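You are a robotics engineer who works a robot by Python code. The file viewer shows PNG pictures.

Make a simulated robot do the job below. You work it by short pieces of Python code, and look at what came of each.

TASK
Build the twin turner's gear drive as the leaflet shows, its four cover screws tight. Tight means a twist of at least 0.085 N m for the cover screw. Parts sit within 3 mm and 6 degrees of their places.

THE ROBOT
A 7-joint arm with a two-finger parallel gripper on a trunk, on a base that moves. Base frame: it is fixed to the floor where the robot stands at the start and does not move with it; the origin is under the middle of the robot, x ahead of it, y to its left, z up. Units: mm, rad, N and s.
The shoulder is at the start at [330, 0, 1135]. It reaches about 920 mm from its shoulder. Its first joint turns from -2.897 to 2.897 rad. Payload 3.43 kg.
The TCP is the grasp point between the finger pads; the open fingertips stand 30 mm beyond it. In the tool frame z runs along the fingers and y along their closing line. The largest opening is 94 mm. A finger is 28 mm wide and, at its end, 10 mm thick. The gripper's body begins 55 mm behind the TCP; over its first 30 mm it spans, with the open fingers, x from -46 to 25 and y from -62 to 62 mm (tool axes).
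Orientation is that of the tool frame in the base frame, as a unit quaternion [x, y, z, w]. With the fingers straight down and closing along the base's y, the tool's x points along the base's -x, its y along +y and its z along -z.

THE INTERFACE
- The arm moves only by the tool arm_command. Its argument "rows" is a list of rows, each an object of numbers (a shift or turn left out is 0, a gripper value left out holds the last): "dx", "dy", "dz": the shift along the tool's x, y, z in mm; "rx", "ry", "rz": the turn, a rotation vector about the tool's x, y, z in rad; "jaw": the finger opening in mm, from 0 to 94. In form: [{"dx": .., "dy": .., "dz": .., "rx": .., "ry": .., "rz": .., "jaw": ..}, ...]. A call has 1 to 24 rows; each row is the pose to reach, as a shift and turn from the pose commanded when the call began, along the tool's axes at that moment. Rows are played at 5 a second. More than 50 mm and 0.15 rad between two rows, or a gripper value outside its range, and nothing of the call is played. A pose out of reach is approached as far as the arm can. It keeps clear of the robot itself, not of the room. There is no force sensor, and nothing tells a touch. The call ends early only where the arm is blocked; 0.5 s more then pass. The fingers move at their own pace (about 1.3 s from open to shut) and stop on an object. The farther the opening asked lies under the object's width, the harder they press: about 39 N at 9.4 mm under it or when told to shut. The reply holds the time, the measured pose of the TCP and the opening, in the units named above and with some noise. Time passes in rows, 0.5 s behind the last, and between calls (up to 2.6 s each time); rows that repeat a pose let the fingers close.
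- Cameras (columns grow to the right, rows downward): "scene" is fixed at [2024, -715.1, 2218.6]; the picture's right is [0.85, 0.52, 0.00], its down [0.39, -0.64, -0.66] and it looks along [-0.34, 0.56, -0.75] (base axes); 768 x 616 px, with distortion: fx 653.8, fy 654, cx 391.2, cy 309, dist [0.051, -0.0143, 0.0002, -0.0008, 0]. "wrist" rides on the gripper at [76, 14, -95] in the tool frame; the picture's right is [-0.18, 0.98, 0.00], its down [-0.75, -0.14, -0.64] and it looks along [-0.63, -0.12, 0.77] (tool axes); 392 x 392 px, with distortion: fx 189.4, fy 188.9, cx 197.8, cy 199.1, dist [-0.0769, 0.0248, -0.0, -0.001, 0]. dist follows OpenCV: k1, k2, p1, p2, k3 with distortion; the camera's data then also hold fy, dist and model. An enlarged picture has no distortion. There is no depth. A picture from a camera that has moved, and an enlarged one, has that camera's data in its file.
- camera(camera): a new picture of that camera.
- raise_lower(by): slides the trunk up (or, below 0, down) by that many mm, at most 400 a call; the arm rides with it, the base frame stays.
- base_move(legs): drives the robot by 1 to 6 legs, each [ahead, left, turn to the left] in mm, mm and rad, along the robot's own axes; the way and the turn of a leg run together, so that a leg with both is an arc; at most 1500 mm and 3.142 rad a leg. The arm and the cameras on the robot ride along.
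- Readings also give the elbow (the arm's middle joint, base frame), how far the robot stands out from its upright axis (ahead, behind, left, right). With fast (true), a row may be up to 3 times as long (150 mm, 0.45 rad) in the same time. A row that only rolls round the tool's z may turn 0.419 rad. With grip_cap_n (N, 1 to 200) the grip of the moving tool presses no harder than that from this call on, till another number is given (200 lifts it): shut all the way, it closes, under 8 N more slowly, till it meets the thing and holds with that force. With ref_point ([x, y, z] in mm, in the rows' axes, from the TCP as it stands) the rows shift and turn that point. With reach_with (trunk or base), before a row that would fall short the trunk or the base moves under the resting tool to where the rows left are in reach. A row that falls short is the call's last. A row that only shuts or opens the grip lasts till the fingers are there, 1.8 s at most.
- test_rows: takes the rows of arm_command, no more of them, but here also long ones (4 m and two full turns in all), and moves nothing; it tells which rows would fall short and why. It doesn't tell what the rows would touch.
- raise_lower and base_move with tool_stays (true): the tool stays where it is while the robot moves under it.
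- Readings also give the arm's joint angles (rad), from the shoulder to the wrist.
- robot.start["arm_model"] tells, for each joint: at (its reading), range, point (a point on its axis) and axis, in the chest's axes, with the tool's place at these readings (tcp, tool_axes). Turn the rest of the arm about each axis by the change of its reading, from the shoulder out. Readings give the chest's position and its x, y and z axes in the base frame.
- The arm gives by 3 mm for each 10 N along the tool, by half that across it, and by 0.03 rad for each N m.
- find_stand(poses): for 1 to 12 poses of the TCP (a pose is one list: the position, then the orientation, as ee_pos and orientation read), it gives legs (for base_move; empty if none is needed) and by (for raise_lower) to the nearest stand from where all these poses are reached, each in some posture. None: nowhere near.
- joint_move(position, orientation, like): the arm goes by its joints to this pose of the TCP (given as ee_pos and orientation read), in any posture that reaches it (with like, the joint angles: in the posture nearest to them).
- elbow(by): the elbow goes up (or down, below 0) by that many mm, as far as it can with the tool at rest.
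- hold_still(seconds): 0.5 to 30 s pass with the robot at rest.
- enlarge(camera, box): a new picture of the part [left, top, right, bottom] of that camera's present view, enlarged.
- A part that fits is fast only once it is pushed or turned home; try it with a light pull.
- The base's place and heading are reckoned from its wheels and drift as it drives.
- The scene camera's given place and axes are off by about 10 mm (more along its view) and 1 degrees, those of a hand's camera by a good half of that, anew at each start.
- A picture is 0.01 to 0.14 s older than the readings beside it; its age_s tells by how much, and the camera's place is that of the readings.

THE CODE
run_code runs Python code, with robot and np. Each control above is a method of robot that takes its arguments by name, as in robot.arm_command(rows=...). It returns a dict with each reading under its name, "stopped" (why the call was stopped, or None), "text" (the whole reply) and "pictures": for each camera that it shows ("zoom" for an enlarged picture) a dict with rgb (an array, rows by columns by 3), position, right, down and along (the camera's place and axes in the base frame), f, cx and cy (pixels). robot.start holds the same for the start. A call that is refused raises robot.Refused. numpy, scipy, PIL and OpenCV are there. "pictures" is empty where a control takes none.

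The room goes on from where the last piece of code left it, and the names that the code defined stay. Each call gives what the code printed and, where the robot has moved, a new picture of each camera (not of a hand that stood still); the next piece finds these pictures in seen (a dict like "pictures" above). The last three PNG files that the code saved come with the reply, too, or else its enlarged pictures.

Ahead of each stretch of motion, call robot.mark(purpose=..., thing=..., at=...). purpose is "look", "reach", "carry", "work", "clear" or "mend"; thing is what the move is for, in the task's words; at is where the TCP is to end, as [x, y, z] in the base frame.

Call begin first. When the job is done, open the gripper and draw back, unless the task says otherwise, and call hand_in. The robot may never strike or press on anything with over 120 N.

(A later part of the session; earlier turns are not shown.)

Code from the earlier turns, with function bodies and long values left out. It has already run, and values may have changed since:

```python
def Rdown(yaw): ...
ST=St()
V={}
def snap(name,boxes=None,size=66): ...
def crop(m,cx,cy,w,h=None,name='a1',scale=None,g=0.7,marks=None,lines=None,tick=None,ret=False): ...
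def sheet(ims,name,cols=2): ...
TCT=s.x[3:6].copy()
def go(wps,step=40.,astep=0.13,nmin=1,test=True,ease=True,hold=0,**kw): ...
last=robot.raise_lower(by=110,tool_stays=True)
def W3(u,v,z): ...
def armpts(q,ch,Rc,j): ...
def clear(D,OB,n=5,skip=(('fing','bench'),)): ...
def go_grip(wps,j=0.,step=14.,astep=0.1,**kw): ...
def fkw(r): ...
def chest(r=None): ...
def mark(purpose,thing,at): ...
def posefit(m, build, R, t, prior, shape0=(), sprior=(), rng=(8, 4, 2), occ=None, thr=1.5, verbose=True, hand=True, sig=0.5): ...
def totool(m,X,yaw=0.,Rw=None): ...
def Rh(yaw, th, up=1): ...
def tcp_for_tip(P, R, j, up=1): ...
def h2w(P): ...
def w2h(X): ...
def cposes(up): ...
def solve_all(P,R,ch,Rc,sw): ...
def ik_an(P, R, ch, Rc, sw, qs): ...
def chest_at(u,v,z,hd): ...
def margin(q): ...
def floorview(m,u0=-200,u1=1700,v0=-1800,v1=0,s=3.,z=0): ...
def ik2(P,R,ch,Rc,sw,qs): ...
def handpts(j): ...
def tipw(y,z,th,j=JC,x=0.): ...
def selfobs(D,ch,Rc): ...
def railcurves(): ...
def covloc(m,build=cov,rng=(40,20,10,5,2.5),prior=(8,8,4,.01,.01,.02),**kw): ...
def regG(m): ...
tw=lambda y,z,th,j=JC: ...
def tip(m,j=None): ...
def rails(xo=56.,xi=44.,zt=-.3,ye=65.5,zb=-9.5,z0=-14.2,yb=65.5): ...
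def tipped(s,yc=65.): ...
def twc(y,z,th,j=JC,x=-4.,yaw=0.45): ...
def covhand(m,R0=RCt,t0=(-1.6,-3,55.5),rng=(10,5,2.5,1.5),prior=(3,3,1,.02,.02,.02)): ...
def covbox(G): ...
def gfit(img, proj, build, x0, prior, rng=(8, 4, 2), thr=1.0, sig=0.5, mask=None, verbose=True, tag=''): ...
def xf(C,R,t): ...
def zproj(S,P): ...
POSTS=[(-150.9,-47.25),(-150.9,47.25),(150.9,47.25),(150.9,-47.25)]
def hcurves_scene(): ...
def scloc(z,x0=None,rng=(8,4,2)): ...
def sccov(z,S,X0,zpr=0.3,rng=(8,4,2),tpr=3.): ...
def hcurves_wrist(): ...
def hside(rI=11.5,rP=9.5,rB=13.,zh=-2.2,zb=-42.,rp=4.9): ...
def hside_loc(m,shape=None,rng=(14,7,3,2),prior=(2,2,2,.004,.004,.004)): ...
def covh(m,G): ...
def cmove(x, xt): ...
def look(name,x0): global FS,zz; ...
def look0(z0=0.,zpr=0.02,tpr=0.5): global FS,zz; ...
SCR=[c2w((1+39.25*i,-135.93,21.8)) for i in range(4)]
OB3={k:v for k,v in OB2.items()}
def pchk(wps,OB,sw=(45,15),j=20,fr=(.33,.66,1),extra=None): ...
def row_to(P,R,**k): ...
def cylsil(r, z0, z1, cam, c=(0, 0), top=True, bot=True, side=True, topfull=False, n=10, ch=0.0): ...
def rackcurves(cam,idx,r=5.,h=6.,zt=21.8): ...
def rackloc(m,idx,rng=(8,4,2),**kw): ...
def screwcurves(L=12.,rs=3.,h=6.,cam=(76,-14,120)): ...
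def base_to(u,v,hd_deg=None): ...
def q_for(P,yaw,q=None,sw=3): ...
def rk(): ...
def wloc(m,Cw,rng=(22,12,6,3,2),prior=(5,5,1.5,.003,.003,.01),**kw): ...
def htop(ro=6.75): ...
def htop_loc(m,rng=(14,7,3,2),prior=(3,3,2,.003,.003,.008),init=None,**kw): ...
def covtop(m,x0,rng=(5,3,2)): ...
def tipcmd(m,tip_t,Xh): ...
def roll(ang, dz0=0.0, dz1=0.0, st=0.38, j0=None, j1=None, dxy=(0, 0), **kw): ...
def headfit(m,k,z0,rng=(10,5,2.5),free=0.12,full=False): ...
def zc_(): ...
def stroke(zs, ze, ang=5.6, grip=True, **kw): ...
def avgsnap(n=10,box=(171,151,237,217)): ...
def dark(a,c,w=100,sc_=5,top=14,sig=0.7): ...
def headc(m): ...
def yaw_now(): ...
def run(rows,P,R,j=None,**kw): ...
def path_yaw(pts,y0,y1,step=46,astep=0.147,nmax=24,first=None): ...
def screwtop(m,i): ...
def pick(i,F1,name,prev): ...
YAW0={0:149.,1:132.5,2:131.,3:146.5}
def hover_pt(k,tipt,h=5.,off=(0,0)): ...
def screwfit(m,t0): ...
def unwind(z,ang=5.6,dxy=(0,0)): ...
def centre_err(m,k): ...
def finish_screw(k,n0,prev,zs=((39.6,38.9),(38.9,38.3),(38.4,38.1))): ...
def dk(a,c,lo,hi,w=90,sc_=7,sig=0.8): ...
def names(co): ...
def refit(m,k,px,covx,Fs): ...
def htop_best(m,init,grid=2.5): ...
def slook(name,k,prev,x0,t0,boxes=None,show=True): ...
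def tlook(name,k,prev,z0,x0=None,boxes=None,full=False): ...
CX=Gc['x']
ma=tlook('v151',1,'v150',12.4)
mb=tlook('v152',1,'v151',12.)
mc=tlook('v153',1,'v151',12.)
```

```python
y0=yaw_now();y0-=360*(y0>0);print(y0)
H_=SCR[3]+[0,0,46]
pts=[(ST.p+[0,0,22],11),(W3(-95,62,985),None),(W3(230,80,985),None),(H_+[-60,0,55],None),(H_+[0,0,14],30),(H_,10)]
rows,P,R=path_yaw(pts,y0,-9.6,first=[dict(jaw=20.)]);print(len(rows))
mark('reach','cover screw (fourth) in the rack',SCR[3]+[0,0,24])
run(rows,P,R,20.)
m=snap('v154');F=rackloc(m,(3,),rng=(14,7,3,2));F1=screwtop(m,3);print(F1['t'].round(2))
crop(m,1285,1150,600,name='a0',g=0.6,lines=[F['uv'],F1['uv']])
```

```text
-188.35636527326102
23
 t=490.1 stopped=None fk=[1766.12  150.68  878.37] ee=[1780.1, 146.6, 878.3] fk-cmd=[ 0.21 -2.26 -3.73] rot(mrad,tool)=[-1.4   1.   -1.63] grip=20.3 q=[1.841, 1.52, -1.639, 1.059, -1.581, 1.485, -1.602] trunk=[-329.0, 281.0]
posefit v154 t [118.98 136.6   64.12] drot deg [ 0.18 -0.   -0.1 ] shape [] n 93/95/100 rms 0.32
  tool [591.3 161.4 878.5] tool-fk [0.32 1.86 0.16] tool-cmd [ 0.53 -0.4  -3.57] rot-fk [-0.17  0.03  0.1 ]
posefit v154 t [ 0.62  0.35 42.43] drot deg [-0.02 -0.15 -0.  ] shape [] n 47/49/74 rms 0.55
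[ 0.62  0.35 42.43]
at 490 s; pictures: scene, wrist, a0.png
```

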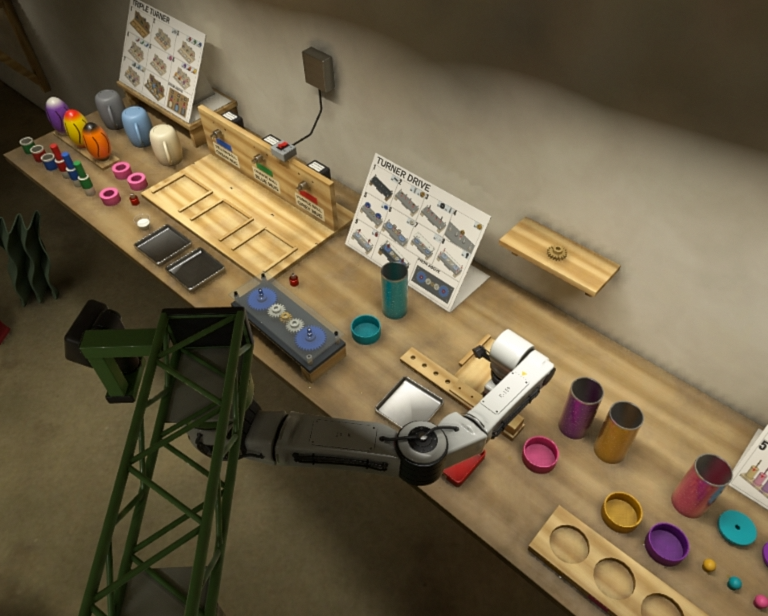

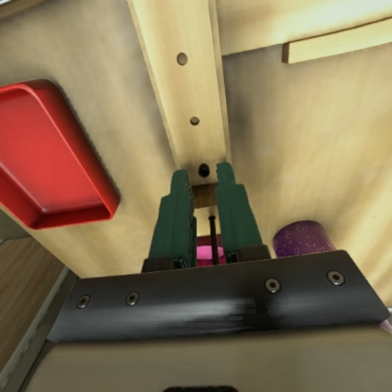

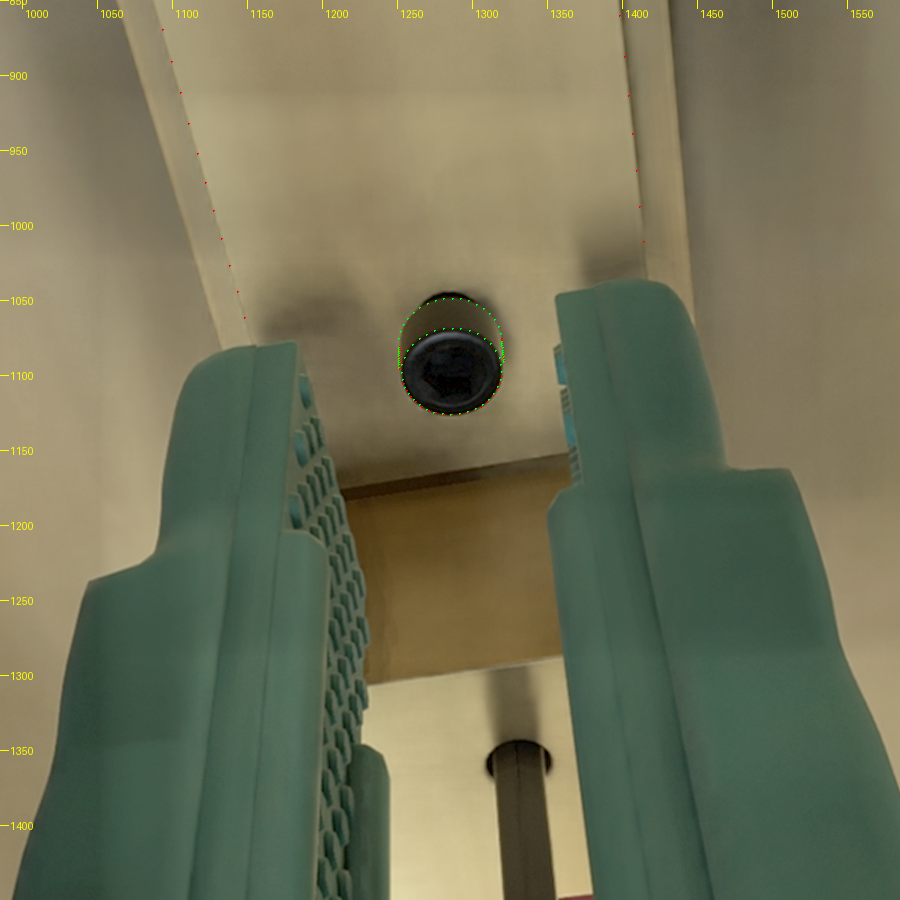

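```python
r=robot.camera(camera='wrist');print(r['text'][:600]);print(fkw(r)[0]-ST.p if 'joint angles' in r else None)
m=snap('v155');m['tool']=V['v154']['tool'];F=rackloc(m,(3,),rng=(14,7,3,2));F1=screwtop(m,3);print(F1['t'].round(2))
```

```text
taken
None
posefit v155 t [119.01 136.61  63.92] drot deg [ 0.08 -0.01  0.01] shape [] n 92/94/100 rms 0.31
  tool [591.3 161.5 878.5] tool-fk [0.36 1.92 0.13] tool-cmd [ 0.57 -0.34 -3.6 ] rot-fk [-0.25  0.05  0.1 ]
posefit v155 t [ 0.64  0.35 42.4 ] drot deg [-0.02 -0.15 -0.  ] shape [] n 46/49/74 rms 0.52
[ 0.64  0.35 42.4 ]
at 490 s; pictures: 5836_zoom.png, 5837_zoom.png, 5838_zoom.png
```

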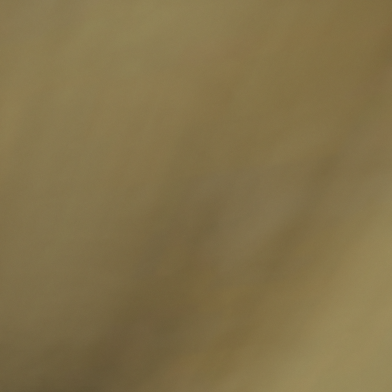

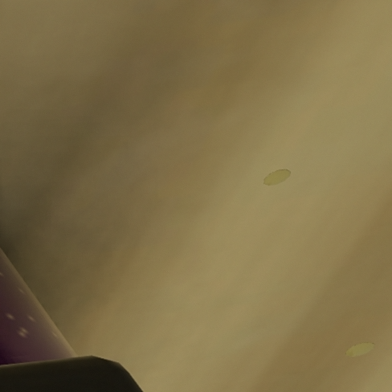

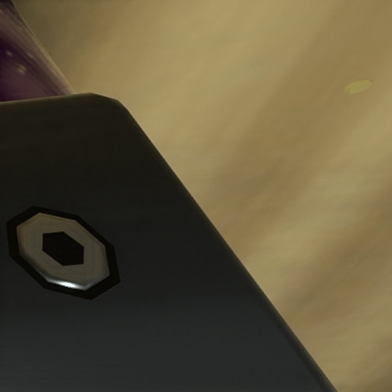

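```python
Pn=ST.p+ST.R@[F1['t'][0],F1['t'][1],F1['t'][2]-24.2]-[0,0,1.8]
go([(Pn+[0,0,6],None,None,8),(Pn,None,None,5)])
m=snap('v156');pv=V['v155'];m['tool']=(m['fk'][0]+pv['tool'][0]-pv['fk'][0],pv['tool'][1]@pv['fk'][1].T@m['fk'][1]);F=rackloc(m,(3,),rng=(12,6,3,2));F1=screwtop(m,3);print(F1['t'].round(2))
crop(m,1285,1150,400,name='a0',g=0.6,lines=[F['uv'],F1['uv']])
```

```text
t=491.2 stopped=None fk=[1765.31  151.88  861.13] ee=[1779.3, 148.3, 861.6] fk-cmd=[-0.03 -1.51 -0.97] rot(mrad,tool)=[0.29 0.9  2.3 ] grip=20.3 q=[1.833, 1.497, -1.653, 1.045, -1.593, 1.463, -1.602] trunk=[-329.0, 281.0]
posefit v156 t [118.16 135.06  45.52] drot deg [ 0.14 -0.03 -0.13] shape [] n 79/79/93 rms 0.15
  tool [590.3 163.  860.6] tool-fk [ 0.37  2.37 -0.54] tool-cmd [ 0.34  0.86 -1.5 ] rot-fk [-0.38  0.11  0.23]
posefit v156 t [-0.37 -1.07 24.49] drot deg [-0.29 -0.2  -0.  ] shape [] n 52/52/74 rms 0.36
[-0.37 -1.07 24.49]
at 491 s; pictures: scene, wrist, a0.png
```

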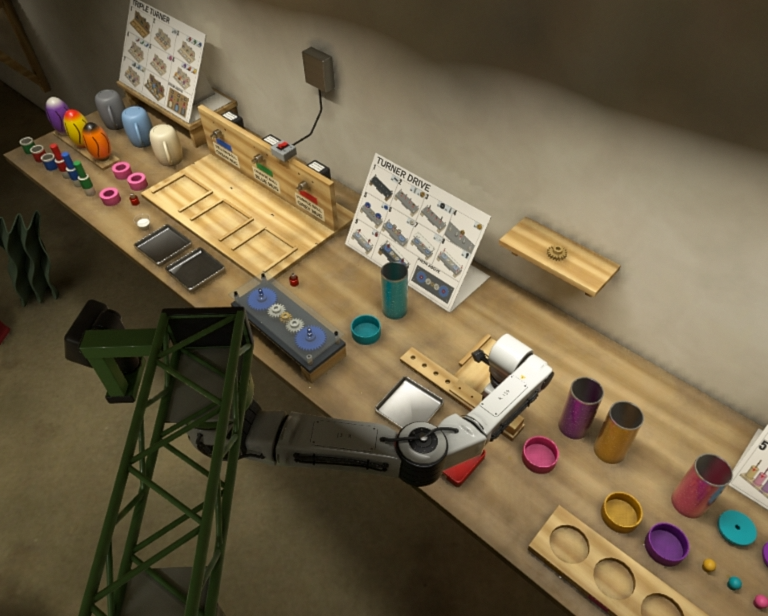

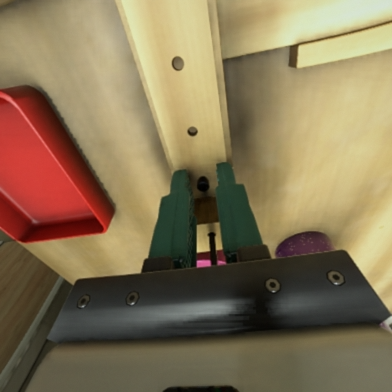

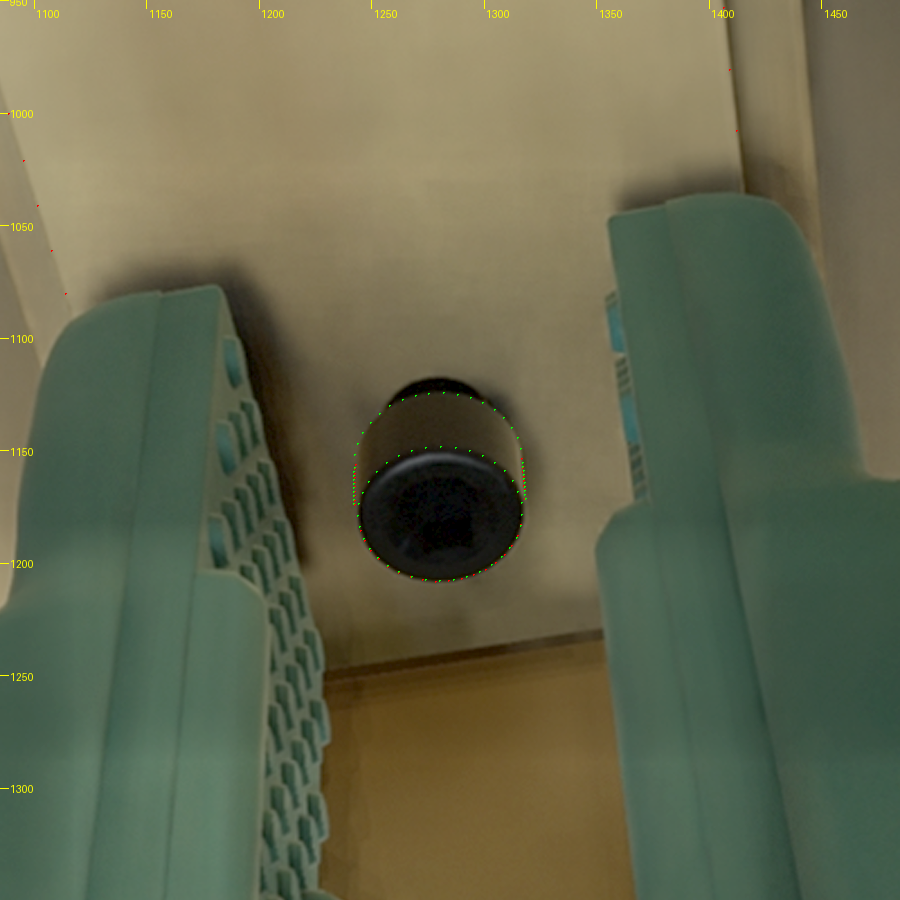

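```python
Pn=ST.p+ST.R@[-0.3,-1.0,0.5]
go_grip([(Pn,None,None,5)],0.,7);print(last['grip_width'])
m=snap('v157');pv=V['v156'];m['tool']=(m['fk'][0]+pv['tool'][0]-pv['fk'][0],pv['tool'][1]@pv['fk'][1].T@m['fk'][1])
F=rackloc(m,(),rng=(8,4,2));R_,t_=totool(m,SCR[3],0);cam_=R_.T@(TCT-t_)
H=posefit(m,lambda:cylsil(5.,-5.7,0,cam_,ch=.5,side=False),R_,t_,(1,1,.02,1e-3,1e-3,1e-4),rng=(5,3,2),thr=.5)
print('expected in tool',t_.round(2));crop(m,1285,1150,200,name='a0',g=0.45,lines=[H['uv']])
```

```text
t=492.1 stopped=None fk=[1765.49  151.51  861.03] ee=[1779.4, 149.2, 861.3] fk-cmd=[ 0.02 -0.85 -0.58] rot(mrad,tool)=[ 0.3  -0.88  1.09] grip=9.0 q=[1.834, 1.497, -1.653, 1.047, -1.595, 1.463, -1.602] trunk=[-329.0, 281.0]
9.0
posefit v157 t [118.32 135.68  45.34] drot deg [0.   0.04 0.06] shape [] n 59/59/59 rms 0.15
  tool [590.3 162.4 860.7] tool-fk [ 0.14  2.14 -0.3 ] tool-cmd [ 0.16  1.29 -0.87] rot-fk [-0.39  0.06  0.17]
posefit v157 t [ 0.1   0.01 24.63] drot deg [0. 0. 0.] shape [] n 9/9/10 rms 0.06
expected in tool [-0.37 -0.47 24.64]
at 492 s; pictures: scene, wrist, a0.png
```

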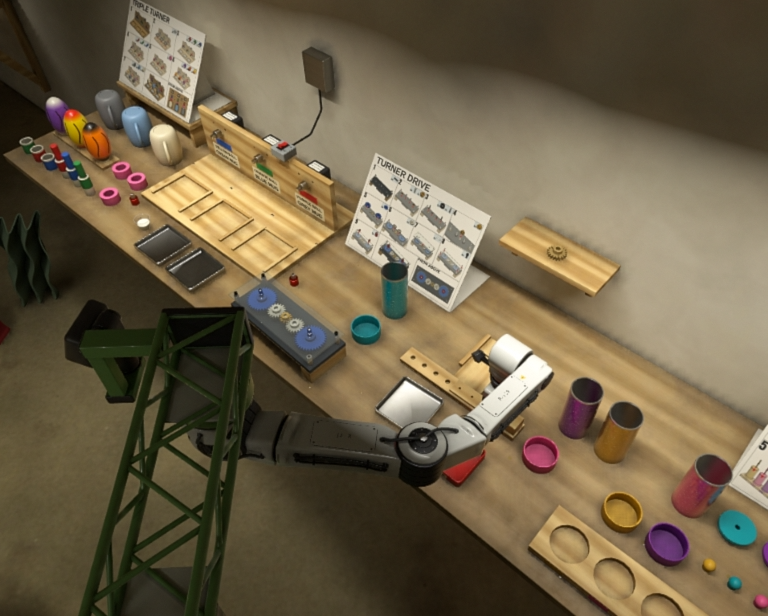

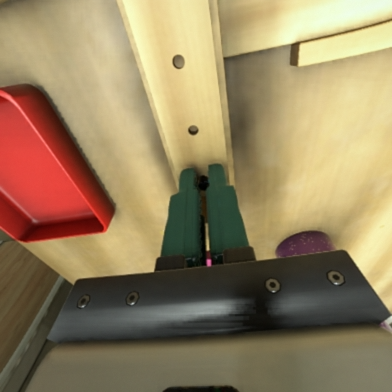

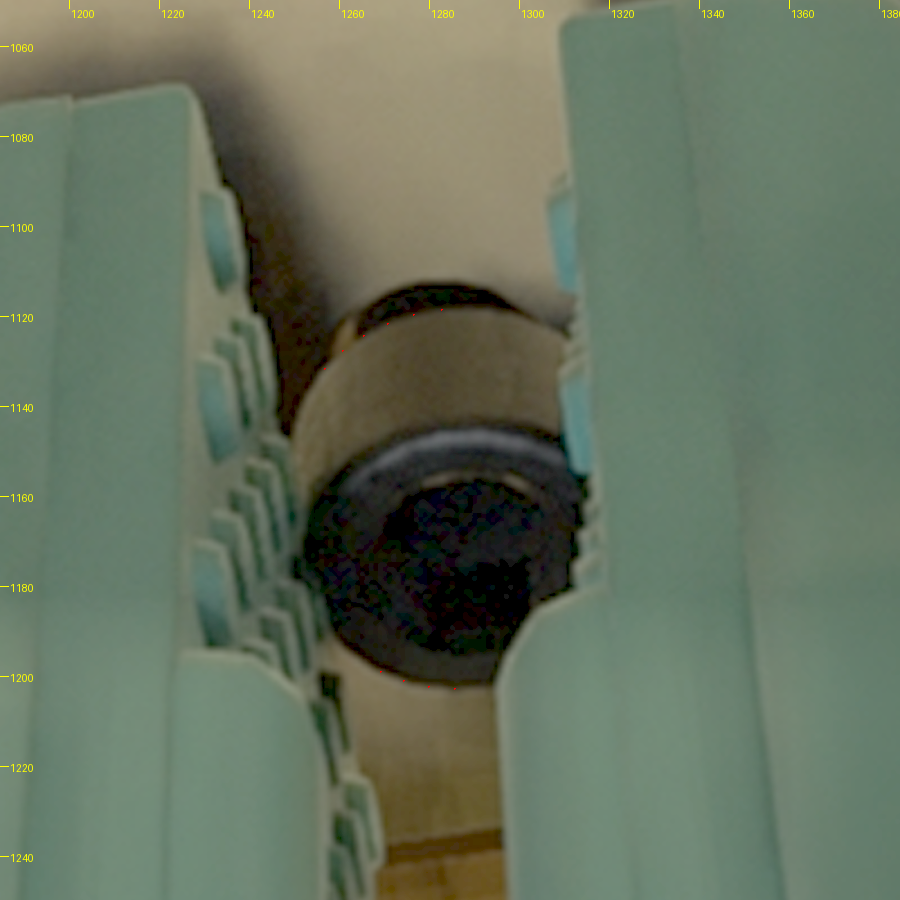

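```python
k=3;Ph=hover_pt(k,H['t']+[0,0,17.3],5.5)+[1.5,-0.5,0.5]
y0=yaw_now();print(y0)
pts=[(ST.p+[0,0,22],10),(W3(470,130,945),None),(W3(230,-10,980),None),(Ph+[0,0,14],30),(Ph,10)]
rows,P,R=path_yaw(pts,y0,YAW0[k]);print(len(rows));print(robot.test_rows(rows=rows)['text'])
ch,Rc=chest();qs_=V['v131']['q'].copy()
for sw in (5,15,30):
    for yw in (146.5,60,-30,-100,-174):
        q,e=ik2(Ph-[0,0,12],Rdown(np.radians(yw)),ch,Rc,sw,qs_);D=armpts(q,ch,Rc,10);print(sw,yw,q.round(2),round(e,2),clear({k_:v for k_,v in D.items() if k_ in('upper','fore','wrist')},OB3,1),selfobs(D,ch,Rc))
```

```text
-9.600000000000003
19
every row is in reach
5 146.5 [ 1.38  1.66 -1.61  2.12 -1.51  1.49  3.48] 0.0 [(185.4, 'fore', 'shafts')] (142.7, 'upper', 'head')
5 60 [ 1.38  1.66 -1.61  2.12 -1.51  1.49  4.99] 0.0 [(185.4, 'fore', 'shafts')] (142.7, 'upper', 'head')
5 -30 [ 1.38  1.66 -1.61  2.12 -1.51  1.49  0.27] 0.0 [(185.4, 'fore', 'shafts')] (142.7, 'upper', 'head')
5 -100 [ 1.38  1.66 -1.61  2.12 -1.51  1.49  1.5 ] 0.0 [(185.4, 'fore', 'shafts')] (142.7, 'upper', 'head')
5 -174 [ 1.38  1.66 -1.61  2.12 -1.51  1.49  2.79] 0.0 [(185.4, 'fore', 'shafts')] (142.7, 'upper', 'head')
15 146.5 [ 1.37  1.81 -1.71  2.12 -1.44  1.33  3.46] 0.0 [(186.9, 'wrist', 'shafts')] (137.3, 'upper', 'head')
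15 60 [ 1.37  1.81 -1.71  2.12 -1.44  1.33  4.97] 0.0 [(186.9, 'wrist', 'shafts')] (137.3, 'upper', 'head')
15 -30 [ 1.37  1.81 -1.71  2.12 -1.44  1.33  0.26] 0.0 [(186.9, 'wrist', 'shafts')] (137.3, 'upper', 'head')
15 -100 [ 1.37  1.81 -1.71  2.12 -1.44  1.33  1.48] 0.0 [(186.9, 'wrist', 'shafts')] (137.3, 'upper', 'head')
15 -174 [ 1.37  1.81 -1.71  2.12 -1.44  1.33  2.77] 0.0 [(186.9, 'wrist', 'shafts')] (137.3, 'upper', 'head')
30 146.5 [ 1.32  2.04 -1.89  2.13 -1.3   1.07  3.4 ] 0.0 [(187.3, 'wrist', 'shafts')] (127.6, 'upper', 'head')
30 60 [ 1.32  2.04 -1.89  2.13 -1.3   1.07  4.91] 0.0 [(187.4, 'wrist', 'shafts')] (127.6, 'upper', 'head')
30 -30 [ 1.32  2.04 -1.89  2.13 -1.3   1.07  0.2 ] 0.0 [(187.4, 'wrist', 'shafts')] (127.6, 'upper', 'head')
30 -100 [ 1.32  2.04 -1.89  2.13 -1.3   1.07  1.42] 0.0 [(187.3, 'wrist', 'shafts')] (127.6, 'upper', 'head')
30 -174 [ 1.32  2.04 -1.89  2.13 -1.3   1.07  2.71] 0.0 [(187.3, 'wrist', 'shafts')] (127.6, 'upper', 'head')
at 492 s; pictures: scene, wrist
```

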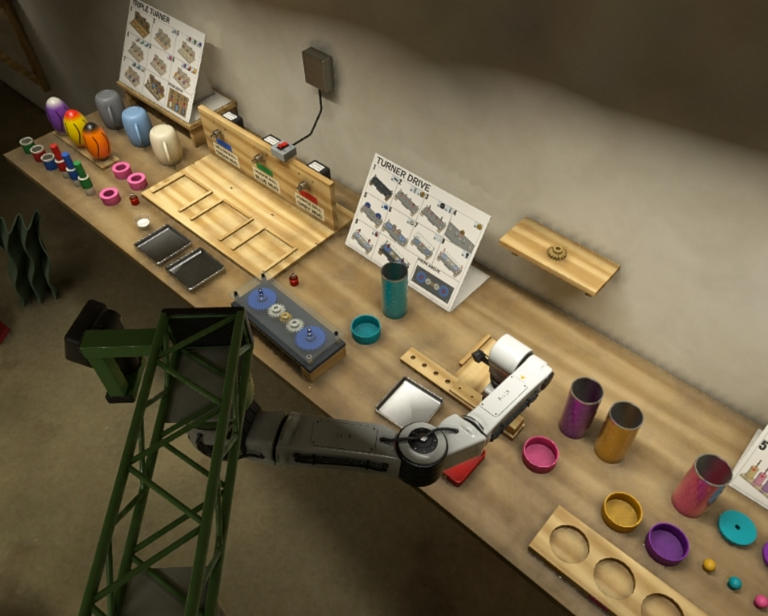

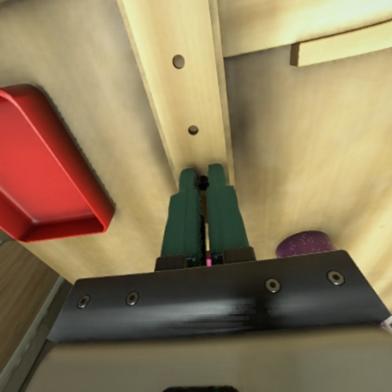

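```python
mark('carry','cover screw (fourth) to the right-front hole',Ph-[0,0,12])
run(rows,P,R)
m,Gc,Fs=slook('v158',3,'v133',CX,H['t'])
```

```text
t=496.4 stopped=None fk=[1300.81   17.58  947.54] ee=[1310.1, 28.5, 948.4] fk-cmd=[ 0.19  3.38 -0.89] rot(mrad,tool)=[-1.6  -0.96 -0.7 ] grip=9.0 q=[1.375, 1.597, -1.545, 2.11, -1.534, 1.578, -2.81] trunk=[-329.0, 281.0]
posefit v158 t [ 0.4   0.47 54.52] drot deg [-0.15 -0.08  0.26] shape [] n 222/247/272 rms 0.34
  tool [150.65 -45.33  54.52] tool-fk [-1.46 -1.01  1.48] tool-cmd [-1.27  2.36  0.59] rot-fk [-0.07  0.04  0.04] axis [-0.11 -0.14]
  cover [0.08 0.17 0.  ] yaw -1.66 n 258 hole offsets LF,LB,RB,RF [[0.0, 0.42], [0.16, 0.42], [0.16, -0.08], [0.0, -0.08]]
posefit v158 t [ 0.12  0.05 24.65] drot deg [0.98 0.81 0.  ] shape [] n 32/32/32 rms 0.45
  screw tip in tool [-0.13 -0.25 42.04]
  tip rel. post [-0.36  2.1  12.48]
at 496 s; pictures: scene, wrist, a0.png
```

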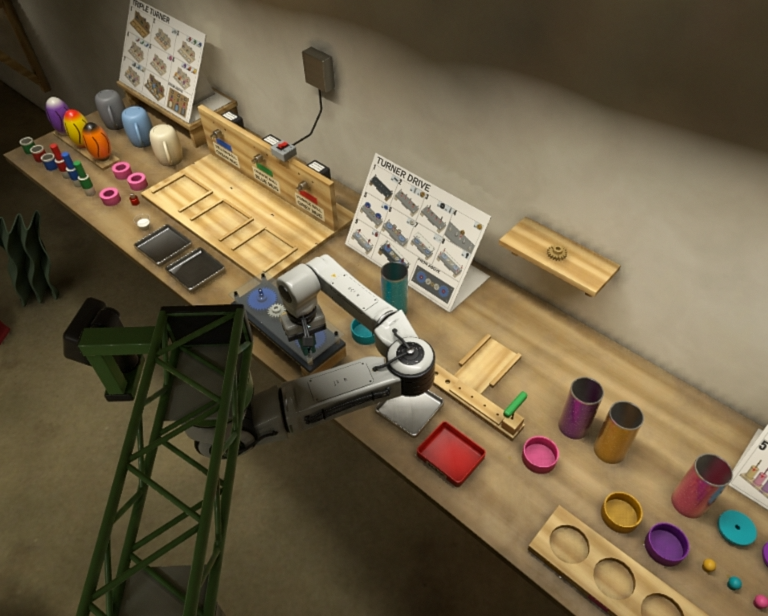

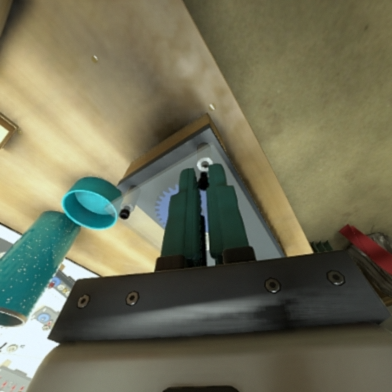

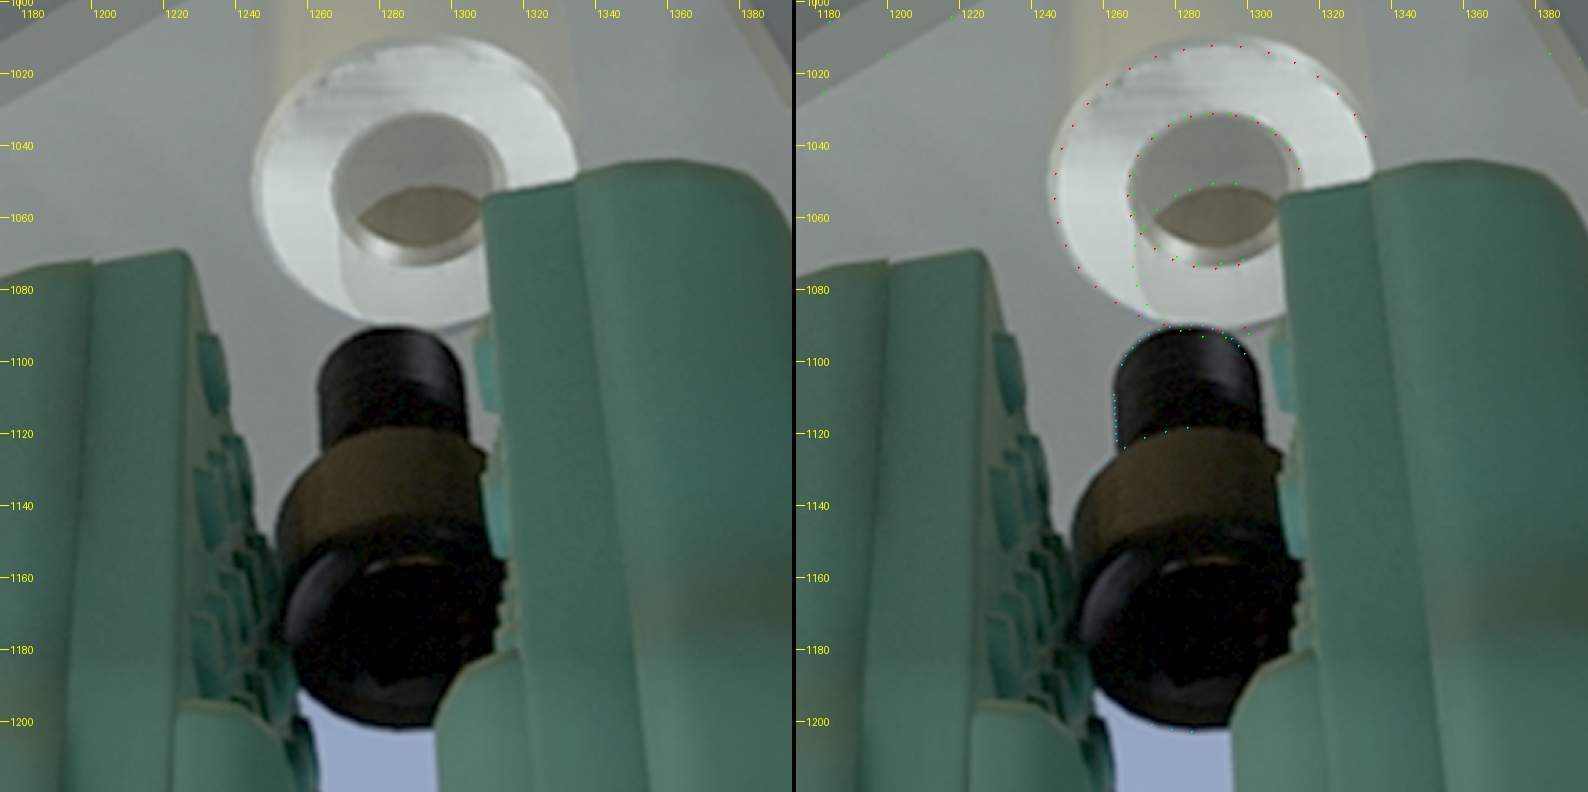

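```python
TIP=Fs['tip']
Pn=tipcmd(m,TIP,(POSTS[3][0],POSTS[3][1]+0.2,8.2));go([(Pn,)],step=3)
m,Gc,Fs=slook('v159',3,'v158',CX,H['t'])
```

```text
t=497.2 stopped=None fk=[1301.06   15.26  943.94] ee=[1309.4, 25.5, 945.5] fk-cmd=[ 0.49  2.98 -0.21] rot(mrad,tool)=[-1.02 -2.64  1.68] grip=9.0 q=[1.377, 1.592, -1.552, 2.119, -1.543, 1.573, -2.801] trunk=[-334.0, 276.0]
posefit v159 t [ 1.99  1.11 51.1 ] drot deg [ 0.01 -0.07 -0.15] shape [] n 226/240/267 rms 0.38
  tool [150.68 -48.16  51.1 ] tool-fk [-2.27 -1.47  1.66] tool-cmd [-1.78  1.52  1.45] rot-fk [-0.06  0.11  0.2 ] axis [-0.25 -0.08]
  cover [0.11 0.13 0.03] yaw -1.54 n 247 hole offsets LF,LB,RB,RF [[0.04, 0.37], [0.18, 0.37], [0.18, -0.1], [0.04, -0.1]]
posefit v159 t [ 0.14  0.   24.64] drot deg [0.79 0.86 0.  ] shape [] n 31/31/32 rms 0.44
  screw tip in tool [-0.12 -0.24 42.04]
  tip rel. post [-0.43 -0.71  9.06]
at 497 s; pictures: scene, wrist, a0.png
```

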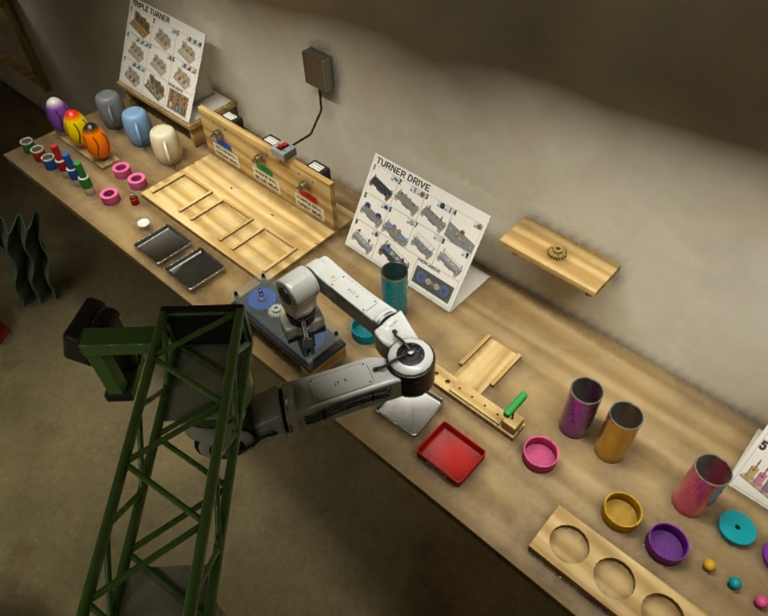

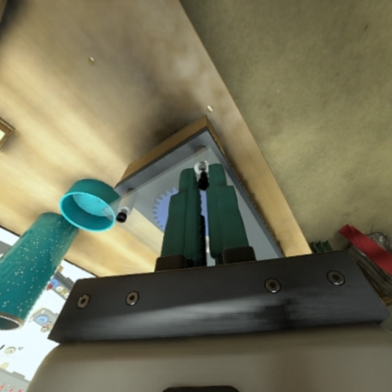

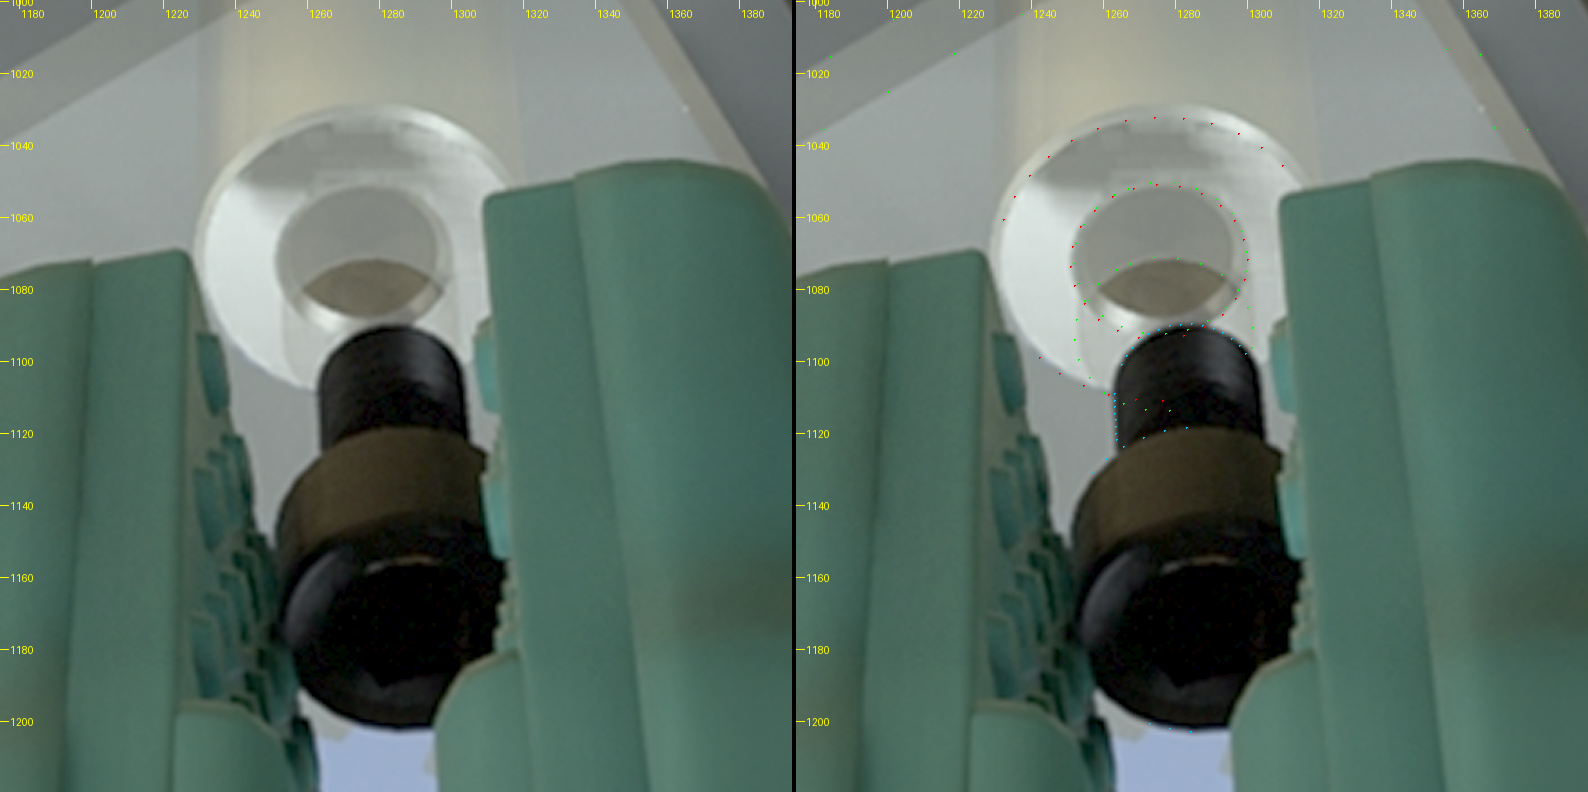

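```python
TIP=Fs['tip']
P1=tipcmd(m,TIP,(POSTS[3][0],POSTS[3][1]-0.1,7.0));P2=tipcmd(m,TIP,(POSTS[3][0],POSTS[3][1]-0.1,-0.8))
go([(P1,None,None,2.2),(P2,None,None,2.5)])
m=tlook('v160',3,'v159',16.6,x0=CX);print(zc_())
```

```text
t=498.6 stopped=None fk=[1302.     15.73  935.3 ] ee=[1310.5, 25.2, 935.4] fk-cmd=[0.88 2.95 1.  ] rot(mrad,tool)=[ 1.8  -6.58  3.01] grip=8.7 q=[1.381, 1.58, -1.569, 2.122, -1.566, 1.562, -2.801] trunk=[-334.0, 276.0]
posefit v160 t [ 1.71  1.95 41.72] drot deg [-0.14  0.22 -0.04] shape [] n 207/221/247 rms 0.34
  tool [151.28 -47.72  41.73] tool-fk [-2.54 -1.63  0.94] tool-cmd [-1.65  1.32  1.94] rot-fk [ 0.03 -0.14  0.23] axis [-0.18  0.29]
  head top rel. post [-0.08 -0.11 16.44] in tool [-0.43 -0.08 25.29] n 8
  cover [ 0.04 -0.05  0.02] yaw -1.08 n 219 hole offsets LF,LB,RB,RF [[-0.02, 0.11], [0.09, 0.11], [0.09, -0.21], [-0.02, -0.21]]
39.794030981845935
at 499 s; pictures: scene, wrist, a0.png
```

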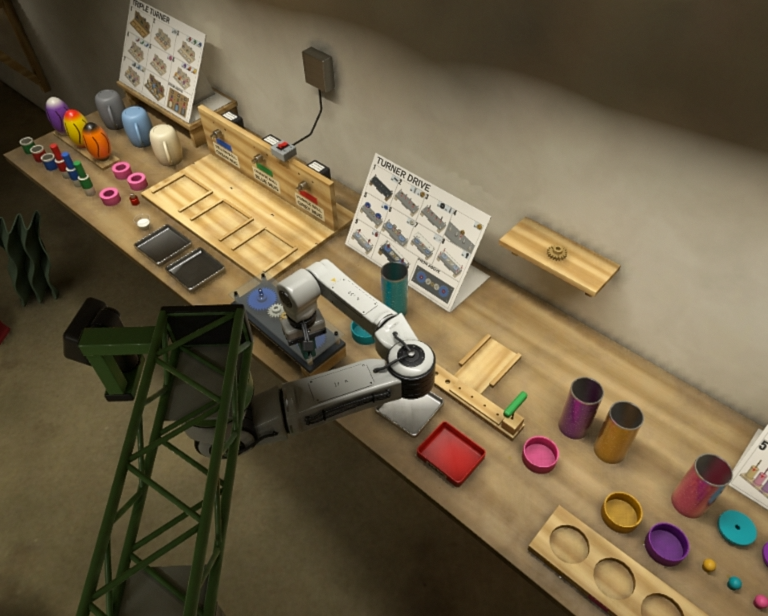

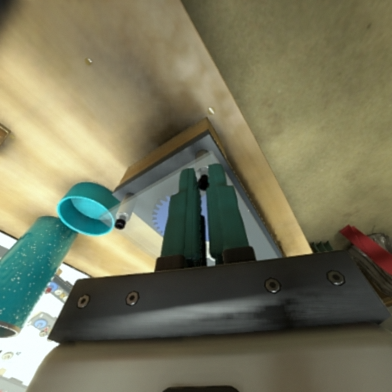

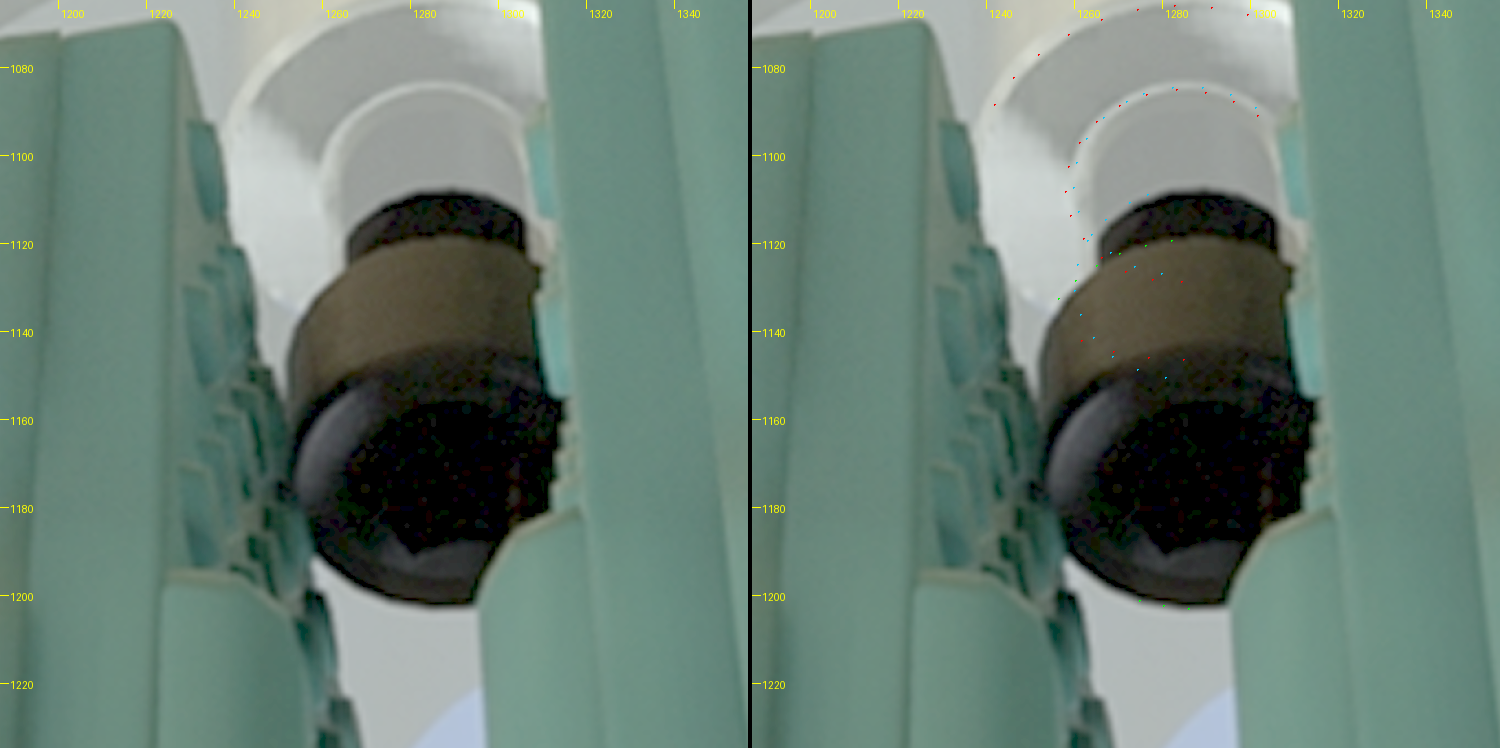

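```python
mark('work','cover screw (fourth), turn in at the right-front post',ST.p-[0,0,2])
stroke(39.4,38.7,grip=False)
m=tlook('v161',3,'v160',15.8)
```

```text
t=502.2 stopped=None fk=[1300.33   15.8   934.41] ee=[1310.5, 26.4, 934.7] fk-cmd=[-0.79  3.02  1.21] rot(mrad,tool)=[10.62  2.3  -0.98] grip=8.8 q=[1.377, 1.614, -1.567, 2.124, -1.543, 1.55, 2.801] trunk=[-334.0, 276.0]
posefit v161 t [-1.52  0.15 40.72] drot deg [-0.18  0.07  0.12] shape [] n 192/212/233 rms 0.35
  tool [150.93 -48.    40.73] tool-fk [-1.26 -1.9   0.82] tool-cmd [-2.05  1.12  2.03] rot-fk [ 0.19 -0.24  0.12] axis [0.14 0.86]
  head top rel. post [-0.01 -0.13 15.92] in tool [-0.02 -0.28 24.82] n 6
at 502 s; pictures: scene, wrist, a0.png
```

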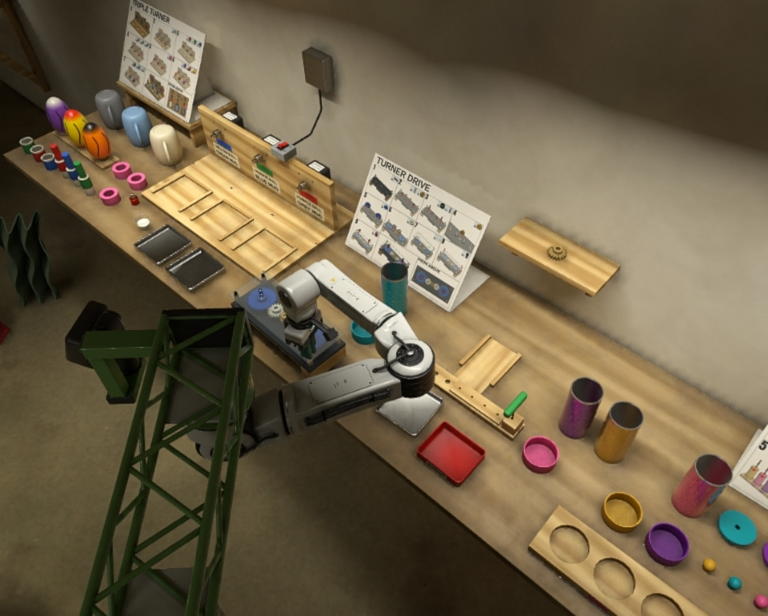

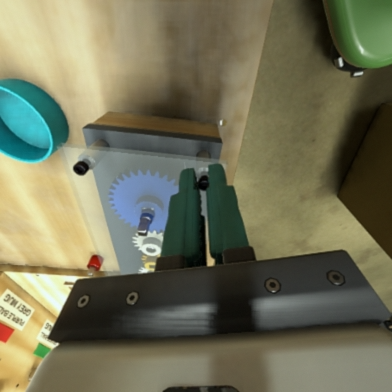

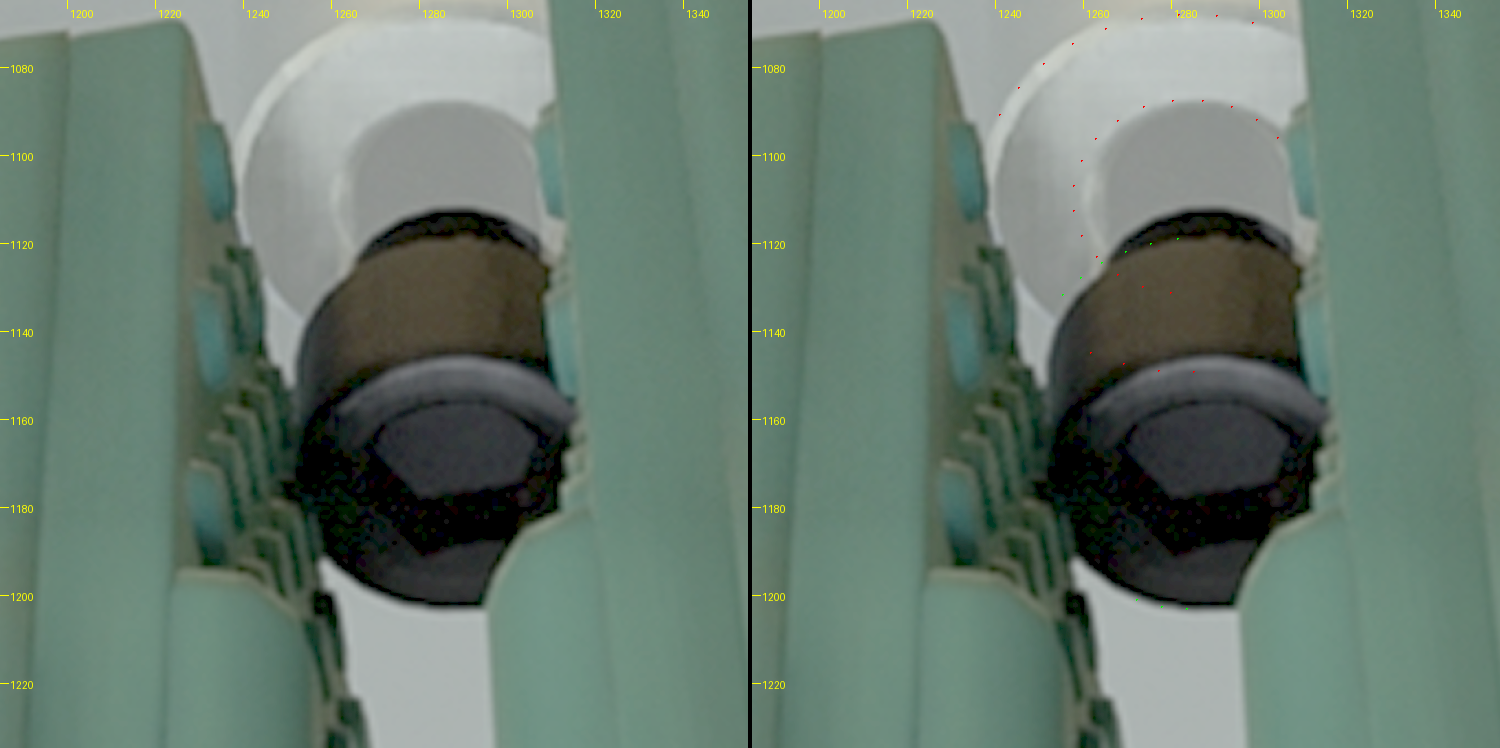

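```python
unwind(38.7,dxy=(0,0.5));stroke(38.7,37.9)
m=tlook('v162',3,'v161',15.0)
```

```text
t=506.4 stopped=None fk=[1300.86   13.86  932.87] ee=[1309.8, 24.2, 932.7] fk-cmd=[-0.36  0.59 -0.33] rot(mrad,tool)=[-2.89 -0.08 -0.86] grip=18.0 q=[1.379, 1.583, -1.529, 2.121, -1.536, 1.599, -2.803] trunk=[-325.0, 285.0]
 t=510.6 stopped=None fk=[1301.09   16.44  931.64] ee=[1310.6, 27.0, 931.7] fk-cmd=[-0.13  3.17 -0.76] rot(mrad,tool)=[ 4.73 -2.33  4.68] grip=8.5 q=[1.384, 1.733, -1.623, 2.122, -1.463, 1.438, 2.787] trunk=[-316.0, 294.0]
posefit v162 t [-0.15  0.24 36.58] drot deg [-0.16  0.05 -0.03] shape [] n 182/197/221 rms 0.29
  tool [151.59 -47.34  36.58] tool-fk [-1.25 -2.03 -0.56] tool-cmd [-1.38  1.14 -1.32] rot-fk [ 0.33 -0.33  0.15] axis [0.04 0.61]
  head top rel. post [-0.   -0.11 14.76] in tool [-0.75  0.03 21.81] n 4
at 511 s; pictures: scene, wrist, a0.png
```

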